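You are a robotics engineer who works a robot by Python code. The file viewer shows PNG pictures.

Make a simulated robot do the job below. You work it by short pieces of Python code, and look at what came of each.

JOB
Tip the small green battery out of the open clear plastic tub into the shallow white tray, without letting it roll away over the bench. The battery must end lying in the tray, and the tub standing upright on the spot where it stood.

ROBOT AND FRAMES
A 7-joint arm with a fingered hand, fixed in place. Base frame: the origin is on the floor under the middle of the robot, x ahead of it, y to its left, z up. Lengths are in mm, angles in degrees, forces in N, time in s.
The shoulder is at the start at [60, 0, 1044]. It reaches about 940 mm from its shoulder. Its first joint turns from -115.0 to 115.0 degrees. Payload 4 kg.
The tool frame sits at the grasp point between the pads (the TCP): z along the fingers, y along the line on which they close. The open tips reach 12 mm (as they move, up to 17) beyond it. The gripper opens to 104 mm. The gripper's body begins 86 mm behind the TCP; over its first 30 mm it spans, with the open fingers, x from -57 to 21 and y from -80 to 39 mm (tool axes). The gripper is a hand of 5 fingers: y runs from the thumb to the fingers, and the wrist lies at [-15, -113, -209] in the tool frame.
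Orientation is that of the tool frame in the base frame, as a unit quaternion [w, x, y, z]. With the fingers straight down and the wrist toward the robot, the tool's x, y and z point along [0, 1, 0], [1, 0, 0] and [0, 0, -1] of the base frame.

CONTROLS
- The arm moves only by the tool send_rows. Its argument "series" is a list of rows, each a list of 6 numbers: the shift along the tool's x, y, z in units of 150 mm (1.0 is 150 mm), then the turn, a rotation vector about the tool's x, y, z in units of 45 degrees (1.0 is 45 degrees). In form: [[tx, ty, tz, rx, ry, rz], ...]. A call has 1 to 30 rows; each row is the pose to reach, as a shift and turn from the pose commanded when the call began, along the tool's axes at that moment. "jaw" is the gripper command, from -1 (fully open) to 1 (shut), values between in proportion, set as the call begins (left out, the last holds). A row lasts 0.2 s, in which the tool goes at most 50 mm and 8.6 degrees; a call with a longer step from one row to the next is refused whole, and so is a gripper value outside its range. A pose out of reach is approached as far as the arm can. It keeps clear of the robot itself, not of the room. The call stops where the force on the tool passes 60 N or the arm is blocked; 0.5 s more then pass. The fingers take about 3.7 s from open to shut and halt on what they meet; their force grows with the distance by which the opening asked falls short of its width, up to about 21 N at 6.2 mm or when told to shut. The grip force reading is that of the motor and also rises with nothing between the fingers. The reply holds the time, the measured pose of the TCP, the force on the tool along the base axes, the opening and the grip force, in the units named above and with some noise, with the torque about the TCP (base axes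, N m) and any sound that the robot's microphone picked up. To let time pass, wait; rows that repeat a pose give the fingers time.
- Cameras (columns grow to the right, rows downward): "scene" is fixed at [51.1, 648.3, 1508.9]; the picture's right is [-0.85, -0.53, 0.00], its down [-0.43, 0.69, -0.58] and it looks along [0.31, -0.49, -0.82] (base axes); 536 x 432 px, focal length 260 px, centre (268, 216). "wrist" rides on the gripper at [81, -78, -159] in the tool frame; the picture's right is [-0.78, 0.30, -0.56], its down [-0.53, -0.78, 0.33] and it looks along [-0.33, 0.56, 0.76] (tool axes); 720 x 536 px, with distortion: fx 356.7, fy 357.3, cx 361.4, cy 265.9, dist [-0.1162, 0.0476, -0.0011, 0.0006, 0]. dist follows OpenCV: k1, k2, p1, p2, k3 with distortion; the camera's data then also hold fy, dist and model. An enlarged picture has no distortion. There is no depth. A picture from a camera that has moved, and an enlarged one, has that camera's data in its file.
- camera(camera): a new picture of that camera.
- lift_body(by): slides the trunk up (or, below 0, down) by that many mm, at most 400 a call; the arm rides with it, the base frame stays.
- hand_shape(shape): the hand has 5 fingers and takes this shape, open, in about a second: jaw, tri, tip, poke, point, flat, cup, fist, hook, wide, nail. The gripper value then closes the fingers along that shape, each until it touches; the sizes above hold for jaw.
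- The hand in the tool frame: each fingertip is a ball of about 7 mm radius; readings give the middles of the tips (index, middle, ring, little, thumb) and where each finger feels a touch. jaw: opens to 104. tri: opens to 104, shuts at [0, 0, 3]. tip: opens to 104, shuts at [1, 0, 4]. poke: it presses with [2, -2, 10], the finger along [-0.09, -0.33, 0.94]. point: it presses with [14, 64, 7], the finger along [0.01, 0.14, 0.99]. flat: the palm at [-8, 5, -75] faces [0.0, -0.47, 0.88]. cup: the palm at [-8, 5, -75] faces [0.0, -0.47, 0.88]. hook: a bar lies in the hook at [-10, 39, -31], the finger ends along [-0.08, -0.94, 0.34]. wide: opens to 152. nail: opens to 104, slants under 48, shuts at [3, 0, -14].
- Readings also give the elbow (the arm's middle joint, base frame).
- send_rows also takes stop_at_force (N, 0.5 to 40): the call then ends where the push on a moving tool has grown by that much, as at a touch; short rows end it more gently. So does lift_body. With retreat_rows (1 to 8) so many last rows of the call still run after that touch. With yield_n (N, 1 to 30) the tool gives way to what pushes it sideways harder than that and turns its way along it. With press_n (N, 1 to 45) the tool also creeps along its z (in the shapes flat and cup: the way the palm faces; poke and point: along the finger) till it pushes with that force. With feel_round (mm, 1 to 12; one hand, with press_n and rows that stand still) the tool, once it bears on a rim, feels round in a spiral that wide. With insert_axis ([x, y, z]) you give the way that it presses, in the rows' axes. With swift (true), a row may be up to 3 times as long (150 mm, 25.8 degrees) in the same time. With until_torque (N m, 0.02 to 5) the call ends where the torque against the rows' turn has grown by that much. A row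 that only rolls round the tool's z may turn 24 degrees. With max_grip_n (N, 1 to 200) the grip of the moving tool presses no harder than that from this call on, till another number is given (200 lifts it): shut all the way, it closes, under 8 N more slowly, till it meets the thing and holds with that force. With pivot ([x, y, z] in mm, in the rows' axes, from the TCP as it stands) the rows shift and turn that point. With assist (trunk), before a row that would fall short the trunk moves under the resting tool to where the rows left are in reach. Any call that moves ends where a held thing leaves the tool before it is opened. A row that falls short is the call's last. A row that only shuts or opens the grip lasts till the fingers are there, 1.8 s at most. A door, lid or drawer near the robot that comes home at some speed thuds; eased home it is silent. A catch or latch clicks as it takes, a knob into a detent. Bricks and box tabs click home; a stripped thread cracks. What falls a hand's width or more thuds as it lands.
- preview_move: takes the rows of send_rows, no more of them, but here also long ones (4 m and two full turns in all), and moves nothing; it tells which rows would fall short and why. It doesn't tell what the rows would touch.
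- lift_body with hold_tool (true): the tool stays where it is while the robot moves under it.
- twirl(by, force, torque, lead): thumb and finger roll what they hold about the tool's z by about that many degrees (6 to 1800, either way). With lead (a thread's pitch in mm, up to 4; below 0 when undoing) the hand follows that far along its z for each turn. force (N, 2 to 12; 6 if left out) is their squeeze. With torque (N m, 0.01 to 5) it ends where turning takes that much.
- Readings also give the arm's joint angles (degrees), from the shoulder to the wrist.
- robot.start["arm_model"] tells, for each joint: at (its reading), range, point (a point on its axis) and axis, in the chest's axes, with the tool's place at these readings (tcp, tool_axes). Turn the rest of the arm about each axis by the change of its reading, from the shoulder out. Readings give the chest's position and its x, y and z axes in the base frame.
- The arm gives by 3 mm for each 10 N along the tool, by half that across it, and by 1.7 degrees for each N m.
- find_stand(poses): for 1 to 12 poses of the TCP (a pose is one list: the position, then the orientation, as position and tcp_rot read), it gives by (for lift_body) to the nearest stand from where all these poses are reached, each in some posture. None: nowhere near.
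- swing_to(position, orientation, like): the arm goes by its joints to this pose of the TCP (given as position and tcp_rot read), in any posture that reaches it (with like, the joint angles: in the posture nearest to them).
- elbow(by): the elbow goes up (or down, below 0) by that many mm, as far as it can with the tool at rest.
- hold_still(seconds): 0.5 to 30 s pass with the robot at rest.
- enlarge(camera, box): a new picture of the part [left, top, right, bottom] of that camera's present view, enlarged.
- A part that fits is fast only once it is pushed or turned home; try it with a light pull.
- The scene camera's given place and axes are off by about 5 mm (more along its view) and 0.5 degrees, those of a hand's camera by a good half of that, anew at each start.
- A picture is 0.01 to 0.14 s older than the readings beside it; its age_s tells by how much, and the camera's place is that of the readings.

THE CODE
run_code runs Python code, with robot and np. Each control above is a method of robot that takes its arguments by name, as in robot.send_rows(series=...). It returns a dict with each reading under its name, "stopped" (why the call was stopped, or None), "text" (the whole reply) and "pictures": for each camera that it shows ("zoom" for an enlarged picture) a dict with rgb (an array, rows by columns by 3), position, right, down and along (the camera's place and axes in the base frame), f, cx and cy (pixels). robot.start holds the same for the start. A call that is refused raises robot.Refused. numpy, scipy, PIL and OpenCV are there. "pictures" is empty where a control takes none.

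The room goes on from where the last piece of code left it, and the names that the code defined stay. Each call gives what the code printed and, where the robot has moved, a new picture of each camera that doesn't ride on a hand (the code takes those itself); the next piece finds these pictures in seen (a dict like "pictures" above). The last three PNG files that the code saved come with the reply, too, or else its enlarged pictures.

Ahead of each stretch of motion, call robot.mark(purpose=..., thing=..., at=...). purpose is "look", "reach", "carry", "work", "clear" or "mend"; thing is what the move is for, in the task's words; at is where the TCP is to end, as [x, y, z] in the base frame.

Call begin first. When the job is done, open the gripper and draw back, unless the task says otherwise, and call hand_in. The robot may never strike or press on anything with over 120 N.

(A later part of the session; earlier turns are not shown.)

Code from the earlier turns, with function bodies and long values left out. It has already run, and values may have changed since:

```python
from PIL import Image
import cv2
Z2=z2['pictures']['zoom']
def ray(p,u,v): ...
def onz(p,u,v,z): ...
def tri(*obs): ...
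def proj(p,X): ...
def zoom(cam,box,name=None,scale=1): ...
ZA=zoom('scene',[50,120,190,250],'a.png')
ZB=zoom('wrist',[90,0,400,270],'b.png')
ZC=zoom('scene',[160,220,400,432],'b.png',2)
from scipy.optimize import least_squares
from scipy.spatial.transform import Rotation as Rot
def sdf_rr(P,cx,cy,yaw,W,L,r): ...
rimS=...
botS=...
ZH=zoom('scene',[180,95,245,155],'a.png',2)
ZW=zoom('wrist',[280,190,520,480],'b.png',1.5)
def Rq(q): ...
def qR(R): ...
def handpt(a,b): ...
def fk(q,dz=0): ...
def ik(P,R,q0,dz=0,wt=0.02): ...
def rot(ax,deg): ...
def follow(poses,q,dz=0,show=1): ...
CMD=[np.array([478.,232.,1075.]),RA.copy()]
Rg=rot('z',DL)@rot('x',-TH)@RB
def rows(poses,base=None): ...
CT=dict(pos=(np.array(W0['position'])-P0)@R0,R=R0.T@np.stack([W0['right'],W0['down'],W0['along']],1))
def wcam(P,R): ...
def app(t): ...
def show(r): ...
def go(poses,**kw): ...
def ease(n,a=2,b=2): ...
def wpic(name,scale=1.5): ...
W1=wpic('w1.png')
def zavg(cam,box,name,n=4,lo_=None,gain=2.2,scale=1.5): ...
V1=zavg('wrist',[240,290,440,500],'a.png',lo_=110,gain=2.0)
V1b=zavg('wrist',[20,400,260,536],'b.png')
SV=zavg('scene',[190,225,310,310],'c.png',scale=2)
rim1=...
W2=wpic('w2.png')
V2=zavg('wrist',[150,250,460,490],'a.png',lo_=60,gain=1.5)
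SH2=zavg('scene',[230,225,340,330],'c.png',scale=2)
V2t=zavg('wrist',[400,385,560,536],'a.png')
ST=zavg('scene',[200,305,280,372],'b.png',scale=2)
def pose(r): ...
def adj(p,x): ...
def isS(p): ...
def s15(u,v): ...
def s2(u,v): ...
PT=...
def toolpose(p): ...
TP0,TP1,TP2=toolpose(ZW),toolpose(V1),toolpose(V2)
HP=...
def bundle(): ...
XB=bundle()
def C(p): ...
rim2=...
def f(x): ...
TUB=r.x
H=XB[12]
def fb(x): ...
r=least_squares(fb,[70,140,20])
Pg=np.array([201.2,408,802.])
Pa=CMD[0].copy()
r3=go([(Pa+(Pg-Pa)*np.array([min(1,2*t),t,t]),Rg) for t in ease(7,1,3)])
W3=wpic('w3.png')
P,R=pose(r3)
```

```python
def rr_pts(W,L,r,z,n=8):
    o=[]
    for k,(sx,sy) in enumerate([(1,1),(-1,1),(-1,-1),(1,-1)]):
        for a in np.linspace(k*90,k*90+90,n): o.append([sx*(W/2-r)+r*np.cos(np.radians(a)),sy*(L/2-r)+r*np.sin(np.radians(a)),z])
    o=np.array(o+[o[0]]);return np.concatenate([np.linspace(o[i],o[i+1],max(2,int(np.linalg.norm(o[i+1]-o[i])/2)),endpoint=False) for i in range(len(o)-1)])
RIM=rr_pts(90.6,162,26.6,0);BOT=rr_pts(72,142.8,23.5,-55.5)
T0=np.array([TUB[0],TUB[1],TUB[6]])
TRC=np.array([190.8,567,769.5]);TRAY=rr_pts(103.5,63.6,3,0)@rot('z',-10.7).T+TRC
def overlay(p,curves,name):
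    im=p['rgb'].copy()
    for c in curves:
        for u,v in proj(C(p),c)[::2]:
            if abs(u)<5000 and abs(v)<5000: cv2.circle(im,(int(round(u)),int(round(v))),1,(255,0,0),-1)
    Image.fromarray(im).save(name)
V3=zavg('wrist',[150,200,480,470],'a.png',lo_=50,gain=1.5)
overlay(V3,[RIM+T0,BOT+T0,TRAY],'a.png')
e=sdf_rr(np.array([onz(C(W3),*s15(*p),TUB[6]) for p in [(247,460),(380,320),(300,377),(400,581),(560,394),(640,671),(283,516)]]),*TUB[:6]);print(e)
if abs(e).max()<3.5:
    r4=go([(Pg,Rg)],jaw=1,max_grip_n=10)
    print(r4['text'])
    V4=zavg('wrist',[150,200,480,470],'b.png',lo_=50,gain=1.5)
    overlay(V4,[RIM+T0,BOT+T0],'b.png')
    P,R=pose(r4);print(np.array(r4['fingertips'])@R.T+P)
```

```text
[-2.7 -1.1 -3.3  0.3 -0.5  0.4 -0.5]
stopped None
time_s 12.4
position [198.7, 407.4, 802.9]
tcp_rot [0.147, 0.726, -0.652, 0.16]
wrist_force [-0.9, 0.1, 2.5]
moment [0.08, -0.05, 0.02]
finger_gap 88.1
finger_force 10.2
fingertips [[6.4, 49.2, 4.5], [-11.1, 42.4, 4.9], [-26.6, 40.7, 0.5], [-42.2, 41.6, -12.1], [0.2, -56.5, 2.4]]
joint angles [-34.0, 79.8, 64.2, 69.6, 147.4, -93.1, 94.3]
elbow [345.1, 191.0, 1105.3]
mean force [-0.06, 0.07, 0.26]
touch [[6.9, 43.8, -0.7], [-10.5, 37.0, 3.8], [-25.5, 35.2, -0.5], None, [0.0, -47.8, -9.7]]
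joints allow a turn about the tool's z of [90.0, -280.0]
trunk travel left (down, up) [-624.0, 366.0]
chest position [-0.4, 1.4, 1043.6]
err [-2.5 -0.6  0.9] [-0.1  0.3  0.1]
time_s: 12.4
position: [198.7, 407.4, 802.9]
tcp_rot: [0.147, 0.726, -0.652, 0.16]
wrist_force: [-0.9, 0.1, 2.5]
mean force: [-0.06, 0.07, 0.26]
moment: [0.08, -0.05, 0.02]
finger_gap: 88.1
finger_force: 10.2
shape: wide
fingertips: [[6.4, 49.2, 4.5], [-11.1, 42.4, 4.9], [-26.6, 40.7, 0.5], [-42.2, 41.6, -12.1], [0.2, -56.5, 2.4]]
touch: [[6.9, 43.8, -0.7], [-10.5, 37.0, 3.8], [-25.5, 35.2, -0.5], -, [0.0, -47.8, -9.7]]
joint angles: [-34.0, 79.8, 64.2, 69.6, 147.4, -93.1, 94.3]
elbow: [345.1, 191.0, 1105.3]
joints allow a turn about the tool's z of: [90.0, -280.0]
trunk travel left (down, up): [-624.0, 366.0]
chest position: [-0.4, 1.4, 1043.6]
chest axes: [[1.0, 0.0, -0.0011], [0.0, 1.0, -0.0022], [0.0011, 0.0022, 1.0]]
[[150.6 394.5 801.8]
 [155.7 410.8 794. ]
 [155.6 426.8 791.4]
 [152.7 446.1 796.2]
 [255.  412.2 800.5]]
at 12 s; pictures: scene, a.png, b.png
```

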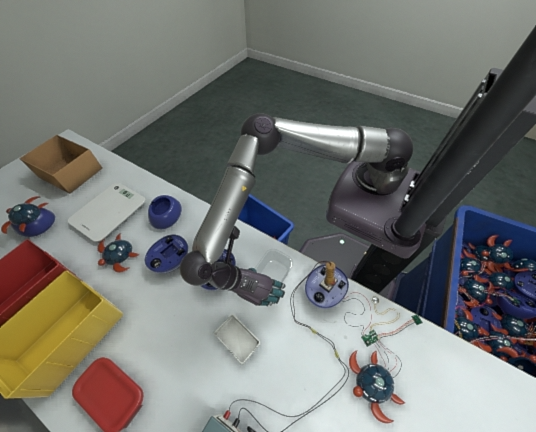

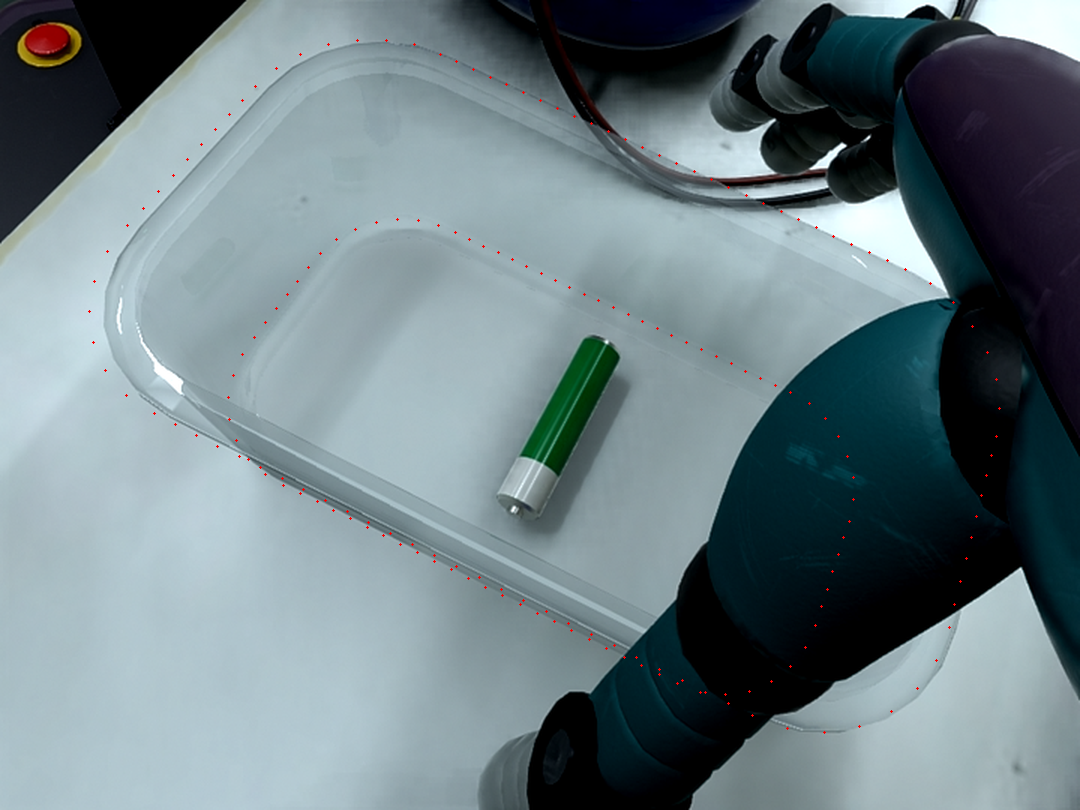

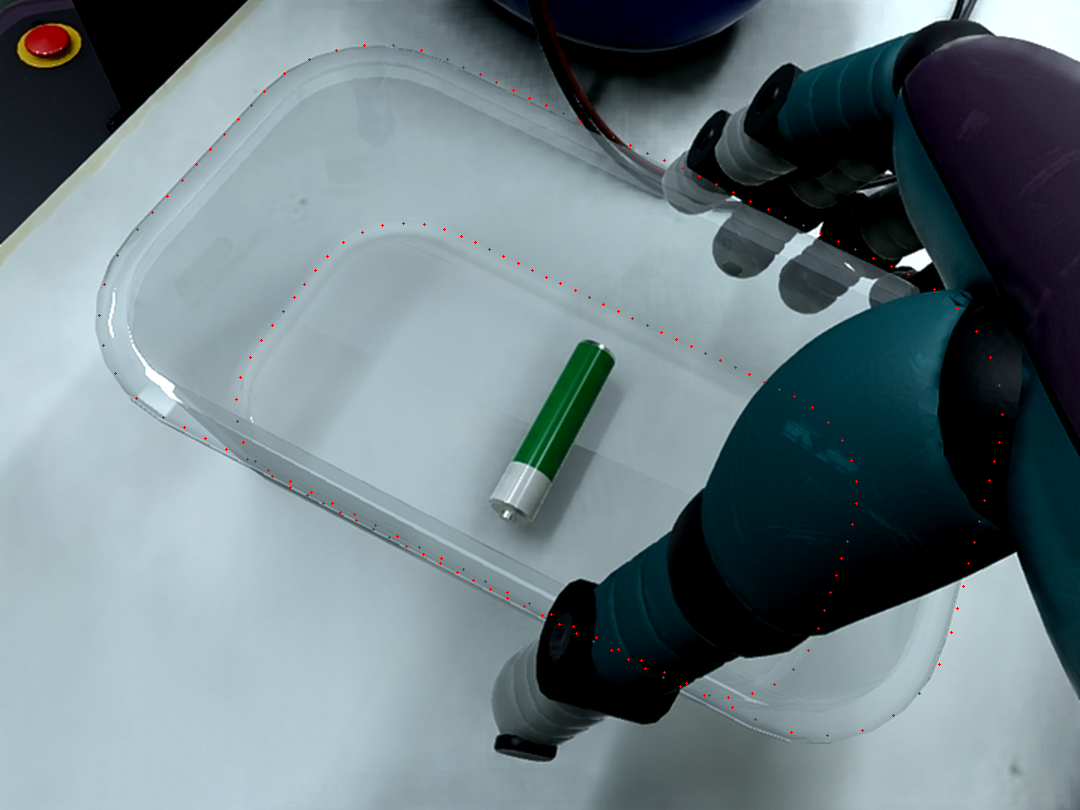

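```python
def meanpose(n=10):
    tp=[toolpose(robot.camera(camera='wrist')['pictures']['wrist']) for i in range(n)]
    print('sd',np.std([t[0] for t in tp],0))
    return np.mean([t[0] for t in tp],0),Rot.from_matrix([t[1] for t in tp]).mean().as_matrix()
PG,RG=meanpose();print(PG,np.degrees(Rot.from_matrix(RG@Rg.T).as_rotvec()),toolpose(V3)[0],toolpose(V4)[0],TP2[0],TP1[0])
LIP=np.array([0,-81,0.]);G=Pg-T0
vdir=rot('z',-10.7)@[0,1,0]
def tubpose(lip,al,psi):
    Rt=rot('z',psi)@rot('x',al);O=np.array(lip)-Rt@LIP;return O,Rt
def tool_of(O,Rt): return O+Rt@G,Rt@Rg
from scipy.interpolate import PchipInterpolator
L0=T0+LIP
def ontray(v,z): p=TRC+vdir*v;p[2]=z;return p
keys=[(0,*L0,0,0),(2,*(L0+[0,0,14]),0,0),(4,*(L0+[0,14,36]),1,-0.5),(8,199,450,858,12,-5),(12,*ontray(-8,843),30,-10.7),(16,*ontray(10,812),54,-10.7),(19,*ontray(16,795),66,-10.7)]
keys=np.array(keys);sp=PchipInterpolator(keys[:,0],keys[:,1:])
def report(lip,al,psi):
    O,Rt=tubpose(lip,al,psi);P,R=tool_of(O,Rt);pts=np.r_[RIM,BOT+[0,0,-2]]@Rt.T+O
    print('al %.0f'%al,'lip',np.array(lip),'tcp',P,'low',pts[pts[:,2].argmin()],'cam',P+R@CT['pos'],'wrist',P+R@[-15,-113,-209]);return P,R
carry=[report(sp(t)[:3],*sp(t)[3:]) for t in range(1,20)]
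pour=[report(ontray(17,z),a,-10.7) for a,z in [(72,785),(80,775),(90,772),(100,772),(110,772)]]
print(robot.preview_move(series=rows(carry+pour))['text'])
q=follow(carry[3::3]+pour,np.array(r4['joint angles']))
```

```text
sd [0. 0. 0.]
[199.7 407.4 804.1] [-0.1  0.2  0.3] [199.5 408.6 802.6] [199.7 407.4 804.1] [205.3 425.3 884.8] [259.1 383.2 944.2]
al 0 lip [201.2 308.7 818. ] tcp [201.2 408.  808.1] low [237.2 437.6 760.5] cam [280.2 410.  986.4] wrist [302.9 521.2 991.2]
al 0 lip [201.2 308.7 825.9] tcp [201.2 408.  816. ] low [237.2 437.6 768.4] cam [280.2 410.  994.3] wrist [302.9 521.2 999.1]
al 0 lip [201.2 313.  837.9] tcp [201.5 412.4 828.6] low [188.7 322.9 780.5] cam [ 280.5  413.3 1006.8] wrist [ 303.5  524.3 1012.2]
al 1 lip [201.2 322.7 847.9] tcp [202.1 422.2 839.7] low [188.8 333.4 790.6] cam [ 281.1  420.4 1018. ] wrist [ 304.8  531.2 1024.8]
al 3 lip [201.  343.1 851.9] tcp [203.1 442.7 846.4] low [188.8 355.5 794.9] cam [ 281.9  435.3 1024.6] wrist [ 307.   545.6 1034.3]
al 5 lip [200.6 377.  855.1] tcp [204.6 476.7 854.3] low [188.7 392.3 798.8] cam [ 282.9  459.5 1032. ] wrist [ 310.1  568.7 1046.8]
al 9 lip [199.9 415.6 857.2] tcp [206.2 515.1 862.2] low [188.5 434.4 801.8] cam [ 283.5  485.7 1038.8] wrist [ 313.1  593.2 1060. ]
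al 12 lip [199. 450. 858.] tcp [207.6 548.8 869. ] low [188.4 472.4 803.8] cam [ 283.3  507.  1043.8] wrist [ 315.3  612.3 1071.6]
al 16 lip [197.  482.2 856.6] tcp [208.3 579.8 874.1] low [187.4 508.3 803.9] cam [ 281.4  524.5 1046.2] wrist [ 316.1  626.8 1081. ]
al 20 lip [193.7 515.5 853. ] tcp [207.9 611.  877.9] low [185.6 545.8 802.3] cam [ 277.3  540.6 1046. ] wrist [ 314.9  638.8 1088.8]
al 25 lip [190.7 543.3 848.2] tcp [207.1 636.1 881.1] low [184.1 577.9 800.1] cam [ 272.1  550.1 1043.6] wrist [ 311.7  643.4 1094.8]
al 30 lip [189.3 559.1 843. ] tcp [206.2 648.5 884.1] low [183.9 597.9 798. ] cam [ 267.6  548.  1039.5] wrist [ 307.3  636.  1099.2]
al 36 lip [189.7 565.7 836.5] tcp [205.8 650.6 886.5] low [185.1 608.7 795.5] cam [ 264.4  535.2 1032.4] wrist [ 302.9  616.8 1101.2]
al 42 lip [190.7 570.5 828.2] tcp [205.6 649.3 887.6] low [186.9 617.7 792.1] cam [ 261.3  518.4 1021. ] wrist [ 298.3  591.9 1099.3]
al 49 lip [191.9 574.  819.6] tcp [205.4 645.9 887.4] low [188.7 624.9 788.7] cam [ 258.5  501.3 1007. ] wrist [ 293.8  565.8 1093.5]
al 54 lip [192.7 576.8 812. ] tcp [205.  642.  886.5] low [190.1 630.4 786. ] cam [256.  486.8 993. ] wrist [ 289.8  543.  1085.7]
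al 59 lip [193.1 579.3 805.8] tcp [204.3 638.6 885.3] low [190.9 634.8 783.9] cam [253.9 475.6 980.1] wrist [ 286.3  524.3 1077.4]
al 63 lip [193.5 581.4 800.1] tcp [203.6 635.  883.7] low [191.5 638.2 782.1] cam [252.1 465.8 967.7] wrist [ 283.1  507.7 1068.5]
al 66 lip [193.8 582.7 795. ] tcp [202.9 631.3 881.7] low [192.  640.5 780.4] cam [250.5 457.4 956.1] wrist [ 280.4  493.3 1059.6]
al 72 lip [194.  583.7 785. ] tcp [201.4 623.1 876.4] low [192.4 642.7 776.4] cam [247.6 442.5 933.4] wrist [ 275.5  467.5 1040.6]
al 80 lip [194.  583.7 775. ] tcp [199.  610.2 871.1] low [192.5 643.3 774.5] cam [244.  423.4 904.1] wrist [ 269.1  433.5 1014.3]
al 90 lip [194.  583.7 772. ] tcp [195.8 593.4 871.3] low [175.6 587.2 772. ] cam [240.3 403.6 873.4] wrist [261.7 394.6 984.5]
al 100 lip [194.  583.7 772. ] tcp [192.5 576.3 871.5] low [175.6 587.2 772. ] cam [237.5 388.8 842.6] wrist [255.4 361.  951.2]
al 110 lip [194.  583.7 772. ] tcp [189.4 559.4 868.7] low [175.6 587.2 772. ] cam [235.8 379.5 809.7] wrist [250.2 333.5 912.4]
every row is in reach
fingertips at the last pose, as now bent (base frame): [[142.0, 574.0, 858.0], [147.0, 573.0, 875.0], [146.0, 571.0, 891.0], [141.0, 561.0, 907.0], [244.0, 548.0, 873.0]]
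[202.1 422.2 839.7] [-35.2  77.3  66.1  66.6 149.2 -96.1  95.2] 0.0 elb [ 340.3  196.8 1121.5] wr [ 305.2  531.3 1025. ]
[206.2 515.1 862.2] [-45.9  79.3  67.4  45.8 148.9 -99.2  91.6] 0.0 elb [ 300.5  247.1 1109.6] wr [ 313.6  593.3 1060.3]
[207.9 611.  877.9] [-58.8  82.3  67.6  20.5 147.7 -99.   84.9] 0.0 elb [ 240.7  296.8 1091.4] wr [ 315.3  638.7 1089.1]
[205.8 650.6 886.5] [-51.4  78.6  70.5  36.4 146.4 -79.2  83.5] 0.0 elb [ 275.5  268.1 1113.8] wr [ 303.3  616.7 1101.5]
[205.  642.  886.5] [-35.8  75.8  74.7  65.  141.6 -53.   81.1] 0.0 elb [ 336.2  198.7 1130.7] wr [ 290.2  542.8 1086. ]
[202.9 631.3 881.7] [-27.9  76.5  75.8  79.1 136.9 -36.9  78.2] 0.0 elb [ 362.1  159.2 1126.2] wr [ 280.8  493.  1059.8]
[201.4 623.1 876.4] [-24.2  77.6  75.6  85.5 134.1 -28.7  76.5] 0.0 elb [ 373.   140.4 1119.8] wr [ 275.9  467.2 1040.8]
[199.  610.2 871.1] [-19.8  79.3  74.6  93.1 130.  -18.2  73.8] 0.0 elb [ 384.8  116.7 1109.3] wr [ 269.4  433.1 1014.5]
[195.8 593.4 871.3] [-15.   82.   73.  100.7 125.   -6.3  69.4] 0.0 elb [ 396.1   89.7 1093.1] wr [262.1 394.3 984.6]
[192.5 576.3 871.5] [-10.4  87.5  71.9 106.2 118.7   3.   63.3] 0.0 elb [ 405.1   63.3 1059.7] wr [255.7 360.6 951.3]
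[189.4 559.4 868.7] [ -4.7  99.3  73.2 109.3 106.    6.   58.3] 0.0 elb [405.4  28.5 987.8] wr [250.5 333.1 912.5]
at 12 s; pictures: scene
```

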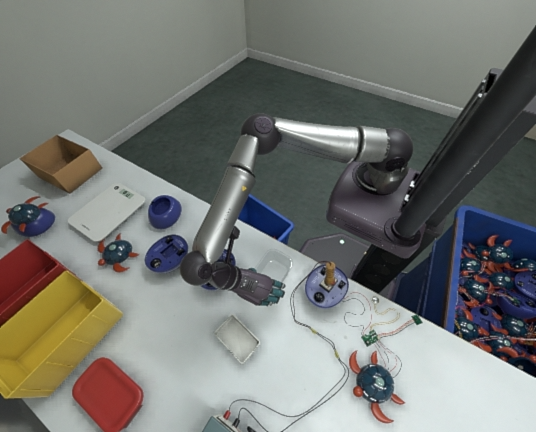

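```python
keys=[(0,*L0,0,0),(1,*(L0+[0,0,4]),0,0),(3,*(L0+[0,2,24]),0.5,0),(5,*(L0+[0,22,38]),4,-1),(9,199,420,855,15,-5),(13,194,515,842,33,-9.5),(16,*ontray(0,824),47,-10.7),(18,*ontray(10,815),52,-10.7)]
keys=np.array(keys);sp=PchipInterpolator(keys[:,0],keys[:,1:])
carry=[report(sp(t)[:3],*sp(t)[3:]) for t in range(1,19)]
t=robot.preview_move(series=rows(carry+pour))['text'];print(t)
if t.startswith('every'):
    robot.mark(purpose='carry',thing='clear plastic tub with the battery, over the white tray',at=carry[-1][0].tolist())
    r5=go(carry)
    W5=wpic('w5.png')
    O,Rt=tubpose(sp(18)[:3],*sp(18)[3:])
    V5=zavg('wrist',[150,200,480,470],'a.png',lo_=50,gain=1.4)
    overlay(V5,[RIM@Rt.T+O,TRAY],'a.png')
    S5=zavg('scene',[180,290,290,400],'b.png',scale=2)
    overlay(S5,[RIM@Rt.T+O,BOT@Rt.T+O],'b.png')
```

```text
al 0 lip [201.2 308.7 815.9] tcp [201.2 408.  806. ] low [237.2 437.6 758.4] cam [280.2 410.  984.3] wrist [302.9 521.2 989.1]
al 0 lip [201.2 309.2 825.2] tcp [201.2 408.6 815.5] low [188.7 319.  767.7] cam [280.2 410.2 993.8] wrist [302.9 521.3 998.9]
al 0 lip [201.2 310.7 835.9] tcp [201.2 410.1 826.9] low [188.7 320.8 778.5] cam [ 280.2  410.6 1005.1] wrist [ 302.9  521.7 1010.9]
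al 2 lip [201.2 317.8 844.3] tcp [201.8 417.4 837.7] low [188.8 329.3 787.2] cam [ 280.8  413.3 1015.9] wrist [ 304.2  524.  1024.3]
al 4 lip [201.2 330.7 849.9] tcp [202.9 430.4 847. ] low [189.  344.5 793.2] cam [ 281.7  418.7 1024.9] wrist [ 306.4  528.8 1037.5]
al 6 lip [201.  347.8 852. ] tcp [204.1 447.5 853. ] low [189.  364.  795.9] cam [ 282.5  427.7 1030.4] wrist [ 308.7  536.9 1047.3]
al 9 lip [200.5 370.5 853.6] tcp [205.3 470.  859.1] low [188.9 389.4 798.3] cam [ 283.   440.8 1035.6] wrist [ 311.   548.6 1057.4]
al 12 lip [199.8 395.6 854.6] tcp [206.5 494.6 865.2] low [188.7 417.5 800.3] cam [ 283.   455.  1040.1] wrist [ 313.   561.  1067.5]
al 15 lip [199. 420. 855.] tcp [207.6 518.1 871.2] low [188.7 445.2 801.9] cam [ 282.4  467.2 1043.9] wrist [ 314.3  570.9 1077.3]
al 19 lip [198.  444.1 853.8] tcp [208.5 540.7 876.6] low [188.6 472.9 802.5] cam [ 281.   476.7 1045.9] wrist [ 314.8  577.3 1086.4]
al 23 lip [196.7 469.1 850.6] tcp [209.1 563.3 881. ] low [188.4 502.1 801.7] cam [ 278.4  484.6 1045.4] wrist [ 314.   580.9 1094. ]
al 28 lip [195.3 493.3 846.4] tcp [209.2 584.4 884.7] low [188.3 530.4 800.3] cam [ 274.8  490.9 1042.7] wrist [ 311.7  582.  1099.6]
al 33 lip [194. 515. 842.] tcp [208.6 602.5 887.8] low [188.2 555.9 799. ] cam [ 270.8  495.4 1038.4] wrist [ 308.2  580.9 1103. ]
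al 38 lip [192.7 535.7 836.6] tcp [207.4 618.8 889.9] low [187.9 580.1 797.1] cam [ 266.3  498.6 1031.7] wrist [ 303.5  578.  1103.8]
al 43 lip [191.4 554.7 830. ] tcp [205.9 632.7 890.4] low [187.5 602.4 794.5] cam [ 261.6  500.3 1022.3] wrist [ 298.2  572.9 1101.6]
al 47 lip [190.8 567.  824. ] tcp [204.7 640.7 889.9] low [187.5 617.1 791.8] cam [ 258.4  499.3 1013. ] wrist [ 294.1  566.  1097.5]
al 50 lip [191.3 573.8 819.2] tcp [204.6 644.1 888.8] low [188.3 625.4 789.5] cam [ 257.1  496.7 1005.2] wrist [ 292.1  559.2 1093.3]
al 52 lip [192.7 576.8 815. ] tcp [205.4 644.6 887.2] low [189.9 629.5 787.2] cam [257.2 493.1 998.5] wrist [ 291.6  552.4 1089.1]
every row is in reach
fingertips at the last pose, as now bent (base frame): [[142.0, 574.0, 858.0], [147.0, 573.0, 875.0], [146.0, 571.0, 891.0], [141.0, 561.0, 907.0], [244.0, 548.0, 873.0]]
stopped None
time_s 16.4
position [201.7, 643.6, 886.8]
tcp_rot [0.199, -0.65, 0.723, 0.123]
wrist_force [-0.1, 0.6, -0.5]
moment [-0.03, -0.01, 0.02]
finger_gap 86.6
finger_force 10.0
fingertips [[5.8, 47.3, 4.6], [-11.1, 42.4, 4.9], [-26.6, 40.7, 0.5], [-42.2, 41.1, -12.6], [1.0, -56.4, 3.9]]
joint angles [-36.4, 78.3, 79.4, 63.0, 136.0, -57.4, 84.8]
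elbow [334.7, 202.4, 1113.6]
touch [[7.4, 43.0, 2.1], [-10.7, 36.5, 3.9], [-27.6, 34.8, -0.8], None, [-1.1, -49.0, -1.9]]
joints allow a turn about the tool's z of [80.0, -360.0]
trunk travel left (down, up) [-624.0, 366.0]
chest position [-0.3, 1.7, 1043.7]
err [-3.7 -1.  -0.4] [-0.1  0.1 -0.2]
at 16 s; pictures: scene, w5.png, a.png, b.png
```

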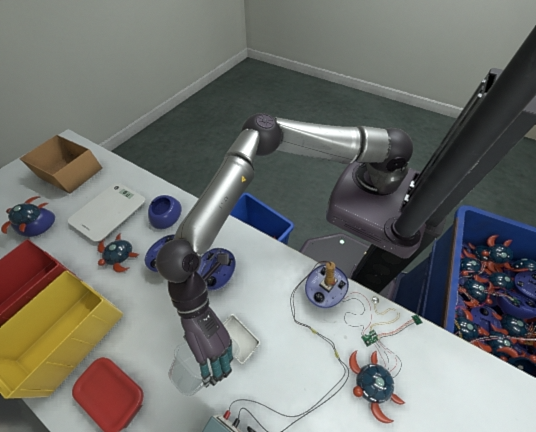

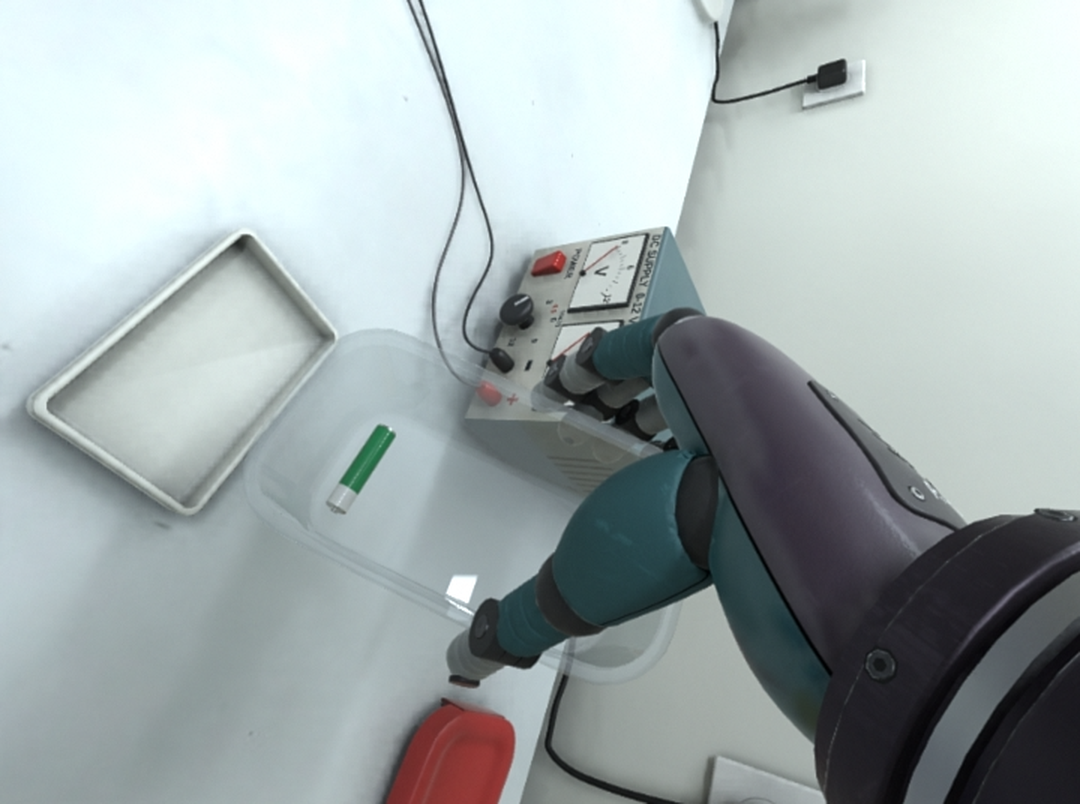

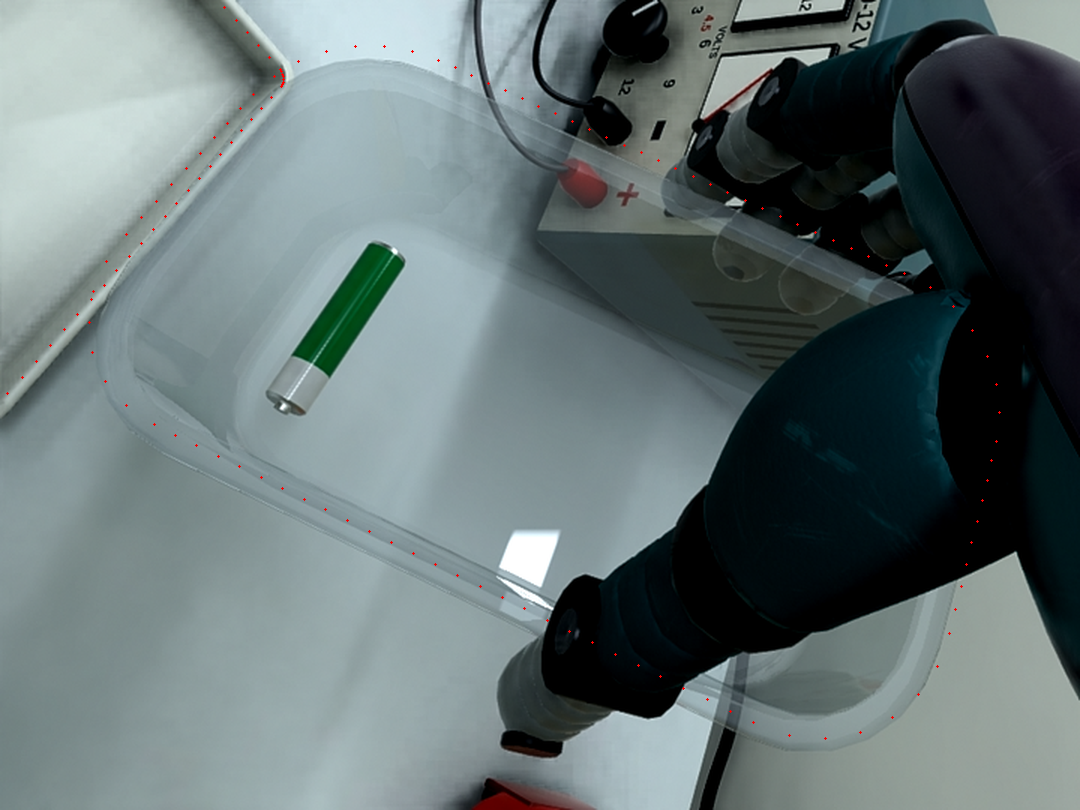

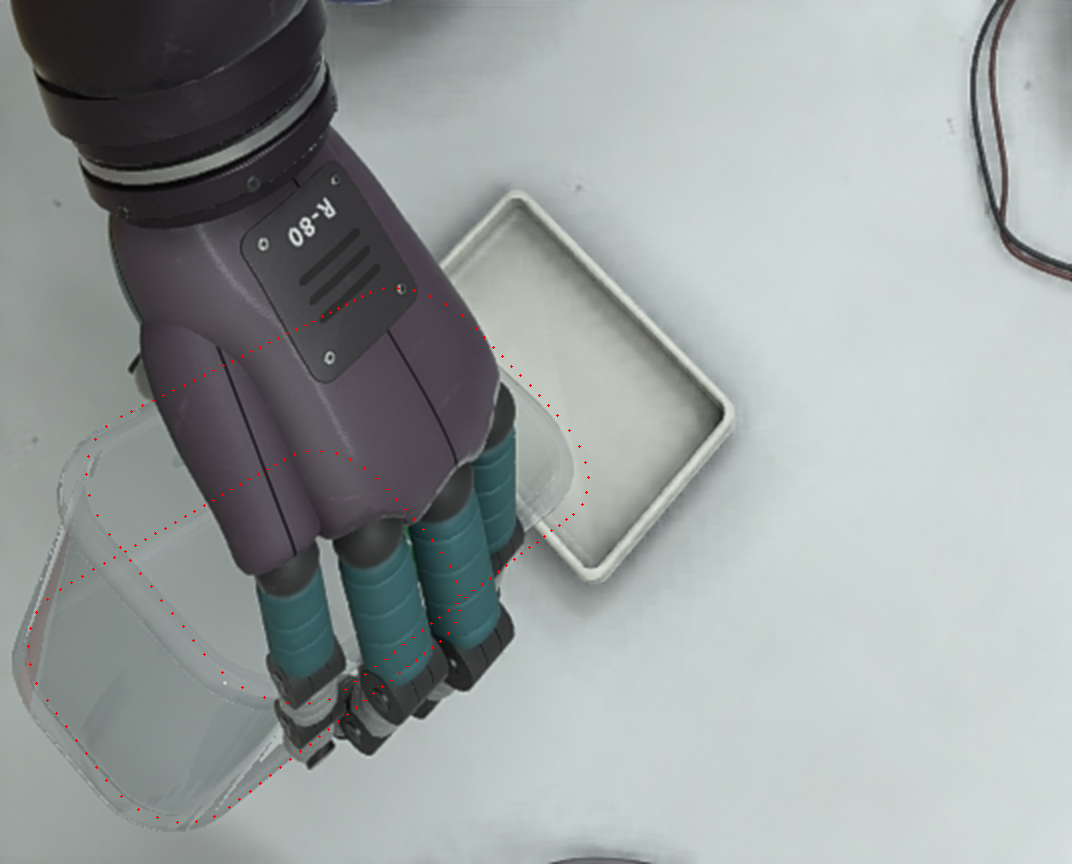

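```python
V5c=zavg('wrist',[150,200,480,470],'a.png',lo_=90,gain=2.0)
S5c=zavg('scene',[160,305,270,410],'b.png',scale=2,lo_=100,gain=2.2)
V5t=zavg('wrist',[0,140,280,360],'c.png')
r=robot.camera(camera='wrist');print(r['text'])
```

```text
taken
at 16 s; pictures: a.png, b.png, c.png
```

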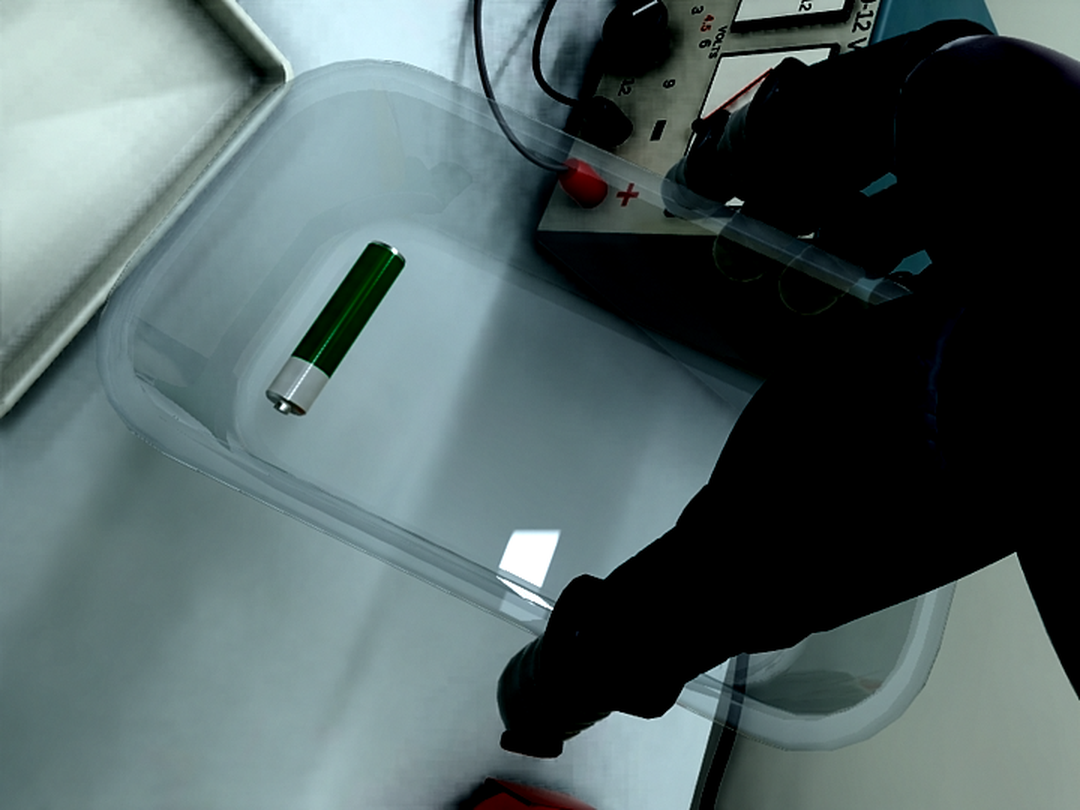

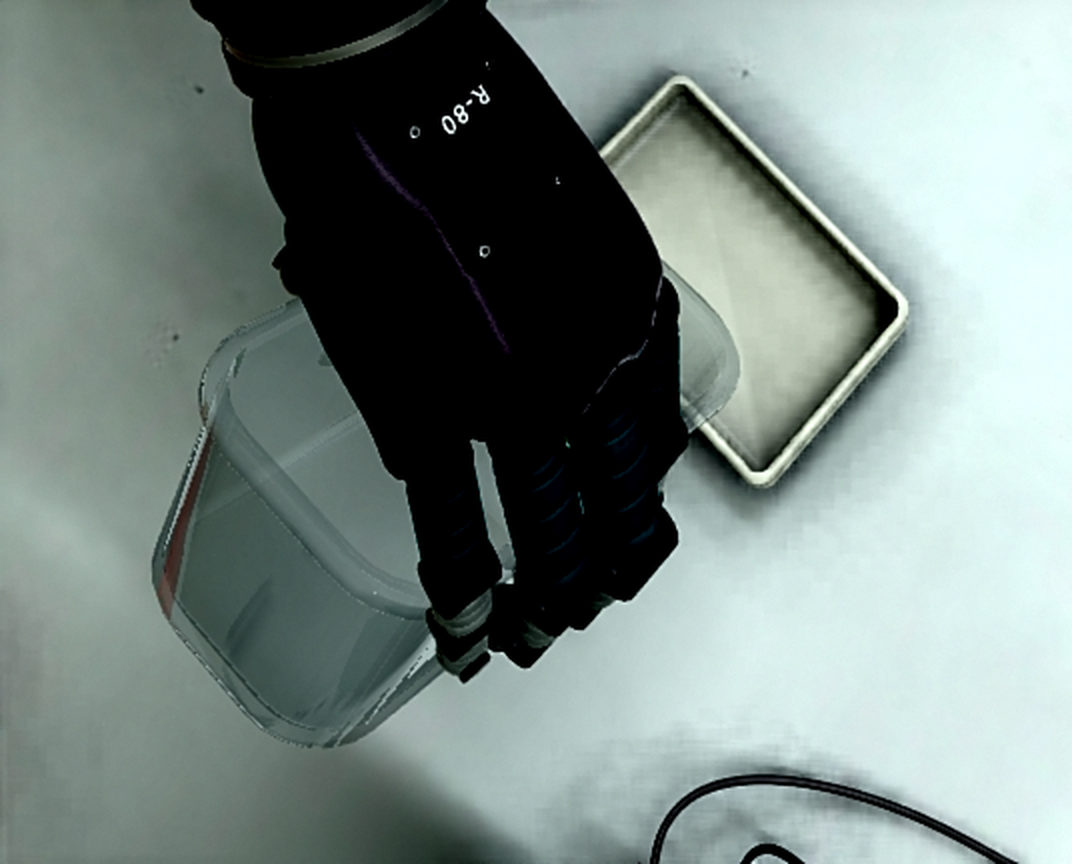

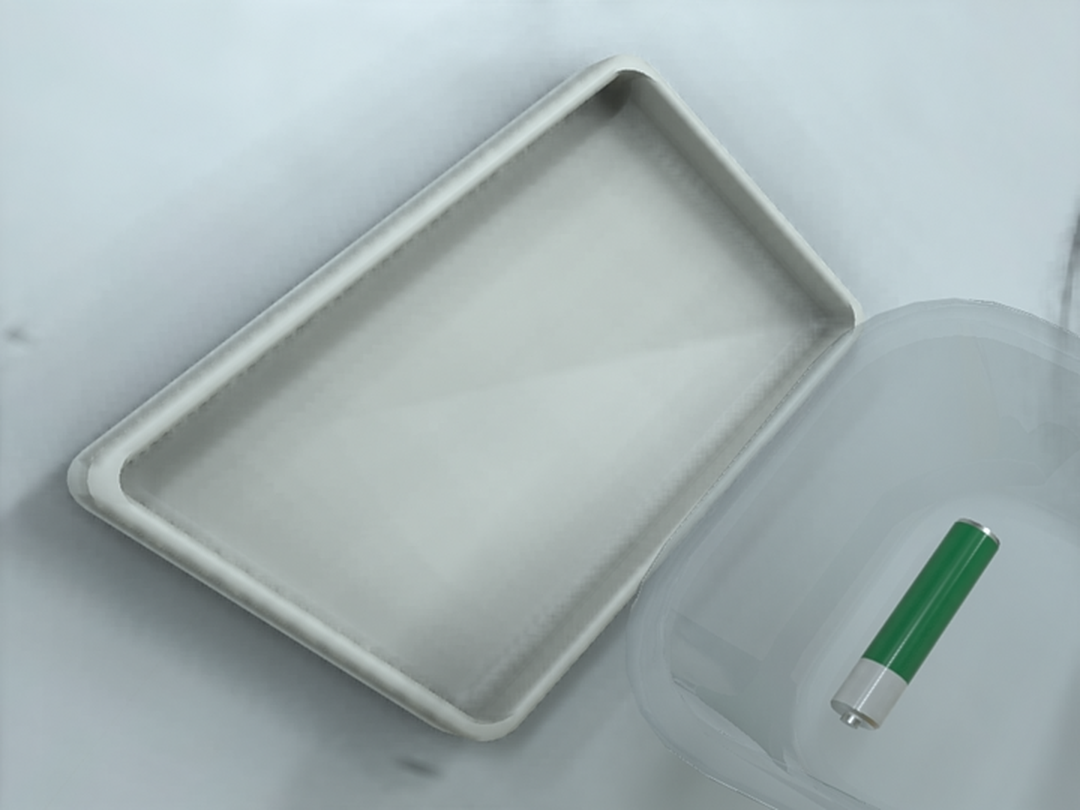

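```python
def onplane(p,u,v,O,Rt,z):
    o,d=ray(p,u,v);o=(o-O)@Rt;d=d@Rt;return o+d*(z-o[2])/d[2]
def fit_tub(O,Rt,rims,bots,extra=None):
    def un(x): return O+Rt@x[:3],Rt@Rot.from_rotvec(np.radians(x[3:6])).as_matrix()
    def f(x):
        o,r=un(x);res=[]
        for c,ps_ in rims: res.append(sdf_rr(np.array([onplane(C(c),*p,o,r,0) for p in ps_]),0,0,0,90.6,162,26.6))
        for c,ps_ in bots: res.append(sdf_rr(np.array([onplane(C(c),*p,o,r,-55.6) for p in ps_]),0,0,0,72,142.8,23.5))
        if extra: res.append(extra(o,r))
        return np.concatenate(res+[x*0.02])
    r=least_squares(f,np.zeros(6));print('fit',r.x,'sd',np.sqrt(np.diag(np.linalg.inv(r.jac.T@r.jac)))*0.7,r.fun);return un(r.x)
rim5=[(375,59),(325,66),(290,84),(200,183),(125,272),(100,320),(98,370),(120,420),(160,453),(240,493),(380,560),(520,628),(700,712),(760,740),(820,751),(875,735),(915,697),(940,645),(952,595),(430,69),(520,110),(620,160),(800,240)]
rimS5=[(290,302),(240,328),(208,362),(198,398),(675,272),(720,320),(738,355),(735,392),(712,420),(208,430)]
botS5=[(152,570),(162,612),(200,666),(245,716),(290,744),(325,747)]
def ex(o,r): return np.array([(onplane(C(V5c),283,409,o,r,-46.4)-onplane(C(V5c),387,256,o,r,-46.4))[0]-43.6])
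O5,Rt5=fit_tub(O,Rt,[(V5c,rim5),(S5c,rimS5)],[(S5c,botS5)])
print('wrist only');fit_tub(O,Rt,[(V5c,rim5)],[])
print('battery',onplane(C(V5c),283,409,O5,Rt5,-46.4),onplane(C(V5c),387,256,O5,Rt5,-46.4))
print('tray',np.array([onz(C(V5t),*p,769.3) for p in [(105,482),(628,62),(857,318),(492,733)]]))
print('speckC',onz(C(V5t),14,335,H))
print(toolpose(V5c)[0],CMD[0])
P,R=toolpose(V5c)
print('screws',proj(C(S5),np.array([[0.2,-1.3,-113.9],[-23.9,-1.3,-113.7],[-23.9,-27.6,-128.8]])@R.T+P),'vs (401,289),(329,358),(264,244)')
print('tips in tub',(np.array(r5['fingertips'])@R.T+P-O5)@Rt5)
print('touch in tub',(np.array([t for t in r5['touch'] if t])@R.T+P-O5)@Rt5)
P,R=toolpose(V4)
print('before: tips',(np.array(r4['fingertips'])@R.T+P-T0),(np.array([t for t in r4['touch'] if t])@R.T+P-T0))
```

```text
fit [ 2.4  2.  -4.  -1.5  2.3  0.6] sd [0.2 0.3 0.3 0.3 0.6 0.2] [ 0.3  0.1 -0.6 -1.1 -0.9 -0.4 -0.4 -0.2 -0.1 -0.  -0.3 -0.4 -1.  -1.1
 -1.2 -1.2 -1.4 -0.9 -1.   0.6  0.7 -0.1  0.7  0.9  1.   0.5  1.3  0.5
 -0.3 -0.7 -1.4 -0.6  0.9  0.5 -0.   0.4 -0.5 -0.9 -1.4  0.   0.  -0.1
 -0.   0.   0. ]
wrist only
fit [ 1.6  1.8 -5.7 -1.8  3.8  1.1] sd [0.3 0.7 0.6 1.2 0.8 0.5] [ 0.2  0.  -0.6 -0.6  0.1  0.5  0.4  0.2 -0.1  0.1  0.1  0.2 -0.1 -0.2
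 -0.1  0.  -0.2  0.  -0.1  0.4  0.5 -0.5  0.1  0.   0.  -0.1 -0.   0.1
  0. ]
battery [ 21.  -55.8 -46.4] [-21.3 -55.5 -46.4]
tray [[234.3 526.9 769.3]
 [133.8 545.4 769.3]
 [145.2 607.6 769.3]
 [246.4 589.1 769.3]]
speckC [220.3 510.8 754.3]
[202.8 644.1 888.1] [205.4 644.6 887.2]
screws [[403.5 295.6]
 [332.  364.7]
 [265.2 252. ]] vs (401,289),(329,358),(264,244)
tips in tub [[-51.    5.2  -8.2]
 [-47.2  21.  -15.1]
 [-46.8  37.  -17.3]
 [-49.2  56.5 -11.6]
 [ 51.9  19.1  -5.1]]
touch in tub [[-46.8   5.2  -5.1]
 [-41.3  21.5 -13.8]
 [-41.1  39.  -16.3]
 [ 43.9  22.7  -1. ]]
before: tips [[-49.6   4.7  -9. ]
 [-44.5  21.  -16.8]
 [-44.6  37.  -19.4]
 [-47.6  56.3 -14.6]
 [ 54.8  22.7 -10.1]] [[-44.4   7.1  -4.1]
 [-39.2  21.6 -15.6]
 [-39.1  37.1 -18. ]
 [ 45.6  27.1   0.8]]
at 16 s; pictures: none, as the robot has not moved
```

```python
TH5=zavg('wrist',[270,370,400,470],'t5.png',n=3)
robot.mark(purpose='work',thing='tip the battery from the tub into the white tray',at=pour[3][0].tolist())
seg=[tool_of(*tubpose(ontray(v,z),a,-10.7)) for v,z,a in [(11,811,55),(12,804,60),(13,800,63)]]
r6=go(seg)
V6c=zavg('wrist',[150,200,480,470],'a.png',lo_=90,gain=2.0)
TH6=zavg('wrist',[270,370,400,470],'t6.png',n=3)
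Image.fromarray(np.concatenate([TH5['rgb'],TH6['rgb']],1)).resize((1620,608)).save('b.png')
def batc(p):
    im=p['rgb'].astype(int);m=((im[...,1]-im[...,0]>25)&(im[...,1]-im[...,2]>25)).astype(np.uint8)
    m=cv2.morphologyEx(m,cv2.MORPH_CLOSE,np.ones((7,7)))
    n,l,st,c=cv2.connectedComponentsWithStats(m);k=1+st[1:,4].argmax();return c[k],st[k]
print(batc(V5c),batc(V6c))
```

```text
stopped None
time_s 17.6
position [201.4, 634.0, 883.1]
tcp_rot [0.272, -0.632, 0.703, 0.18]
wrist_force [-0.1, 0.0, -0.2]
moment [-0.02, 0.0, 0.01]
finger_gap 86.6
finger_force 10.1
fingertips [[5.8, 47.3, 4.6], [-11.1, 42.4, 4.9], [-26.6, 40.7, 0.5], [-42.2, 41.1, -12.6], [1.0, -56.4, 3.9]]
joint angles [-28.6, 79.0, 80.1, 76.8, 131.4, -42.8, 82.8]
elbow [362.7, 163.0, 1113.5]
touch [[7.3, 42.9, 2.0], [-10.7, 36.9, 4.0], [-26.4, 35.1, 0.2], None, [-1.2, -49.5, -2.2]]
joints allow a turn about the tool's z of [70.0, -310.0]
trunk travel left (down, up) [-624.0, 366.0]
chest position [-0.2, 1.6, 1043.7]
err [-1.8  1.3 -0.9] [-0.1  0.2  0.1]
(array([361.5, 297.6]), array([ 299,  243,  105,  133, 3104], dtype=int32)) (array([357.7, 306.7]), array([ 302,  241,  101,  134, 3292], dtype=int32))
at 18 s; pictures: scene, a.png, t6.png, b.png
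```

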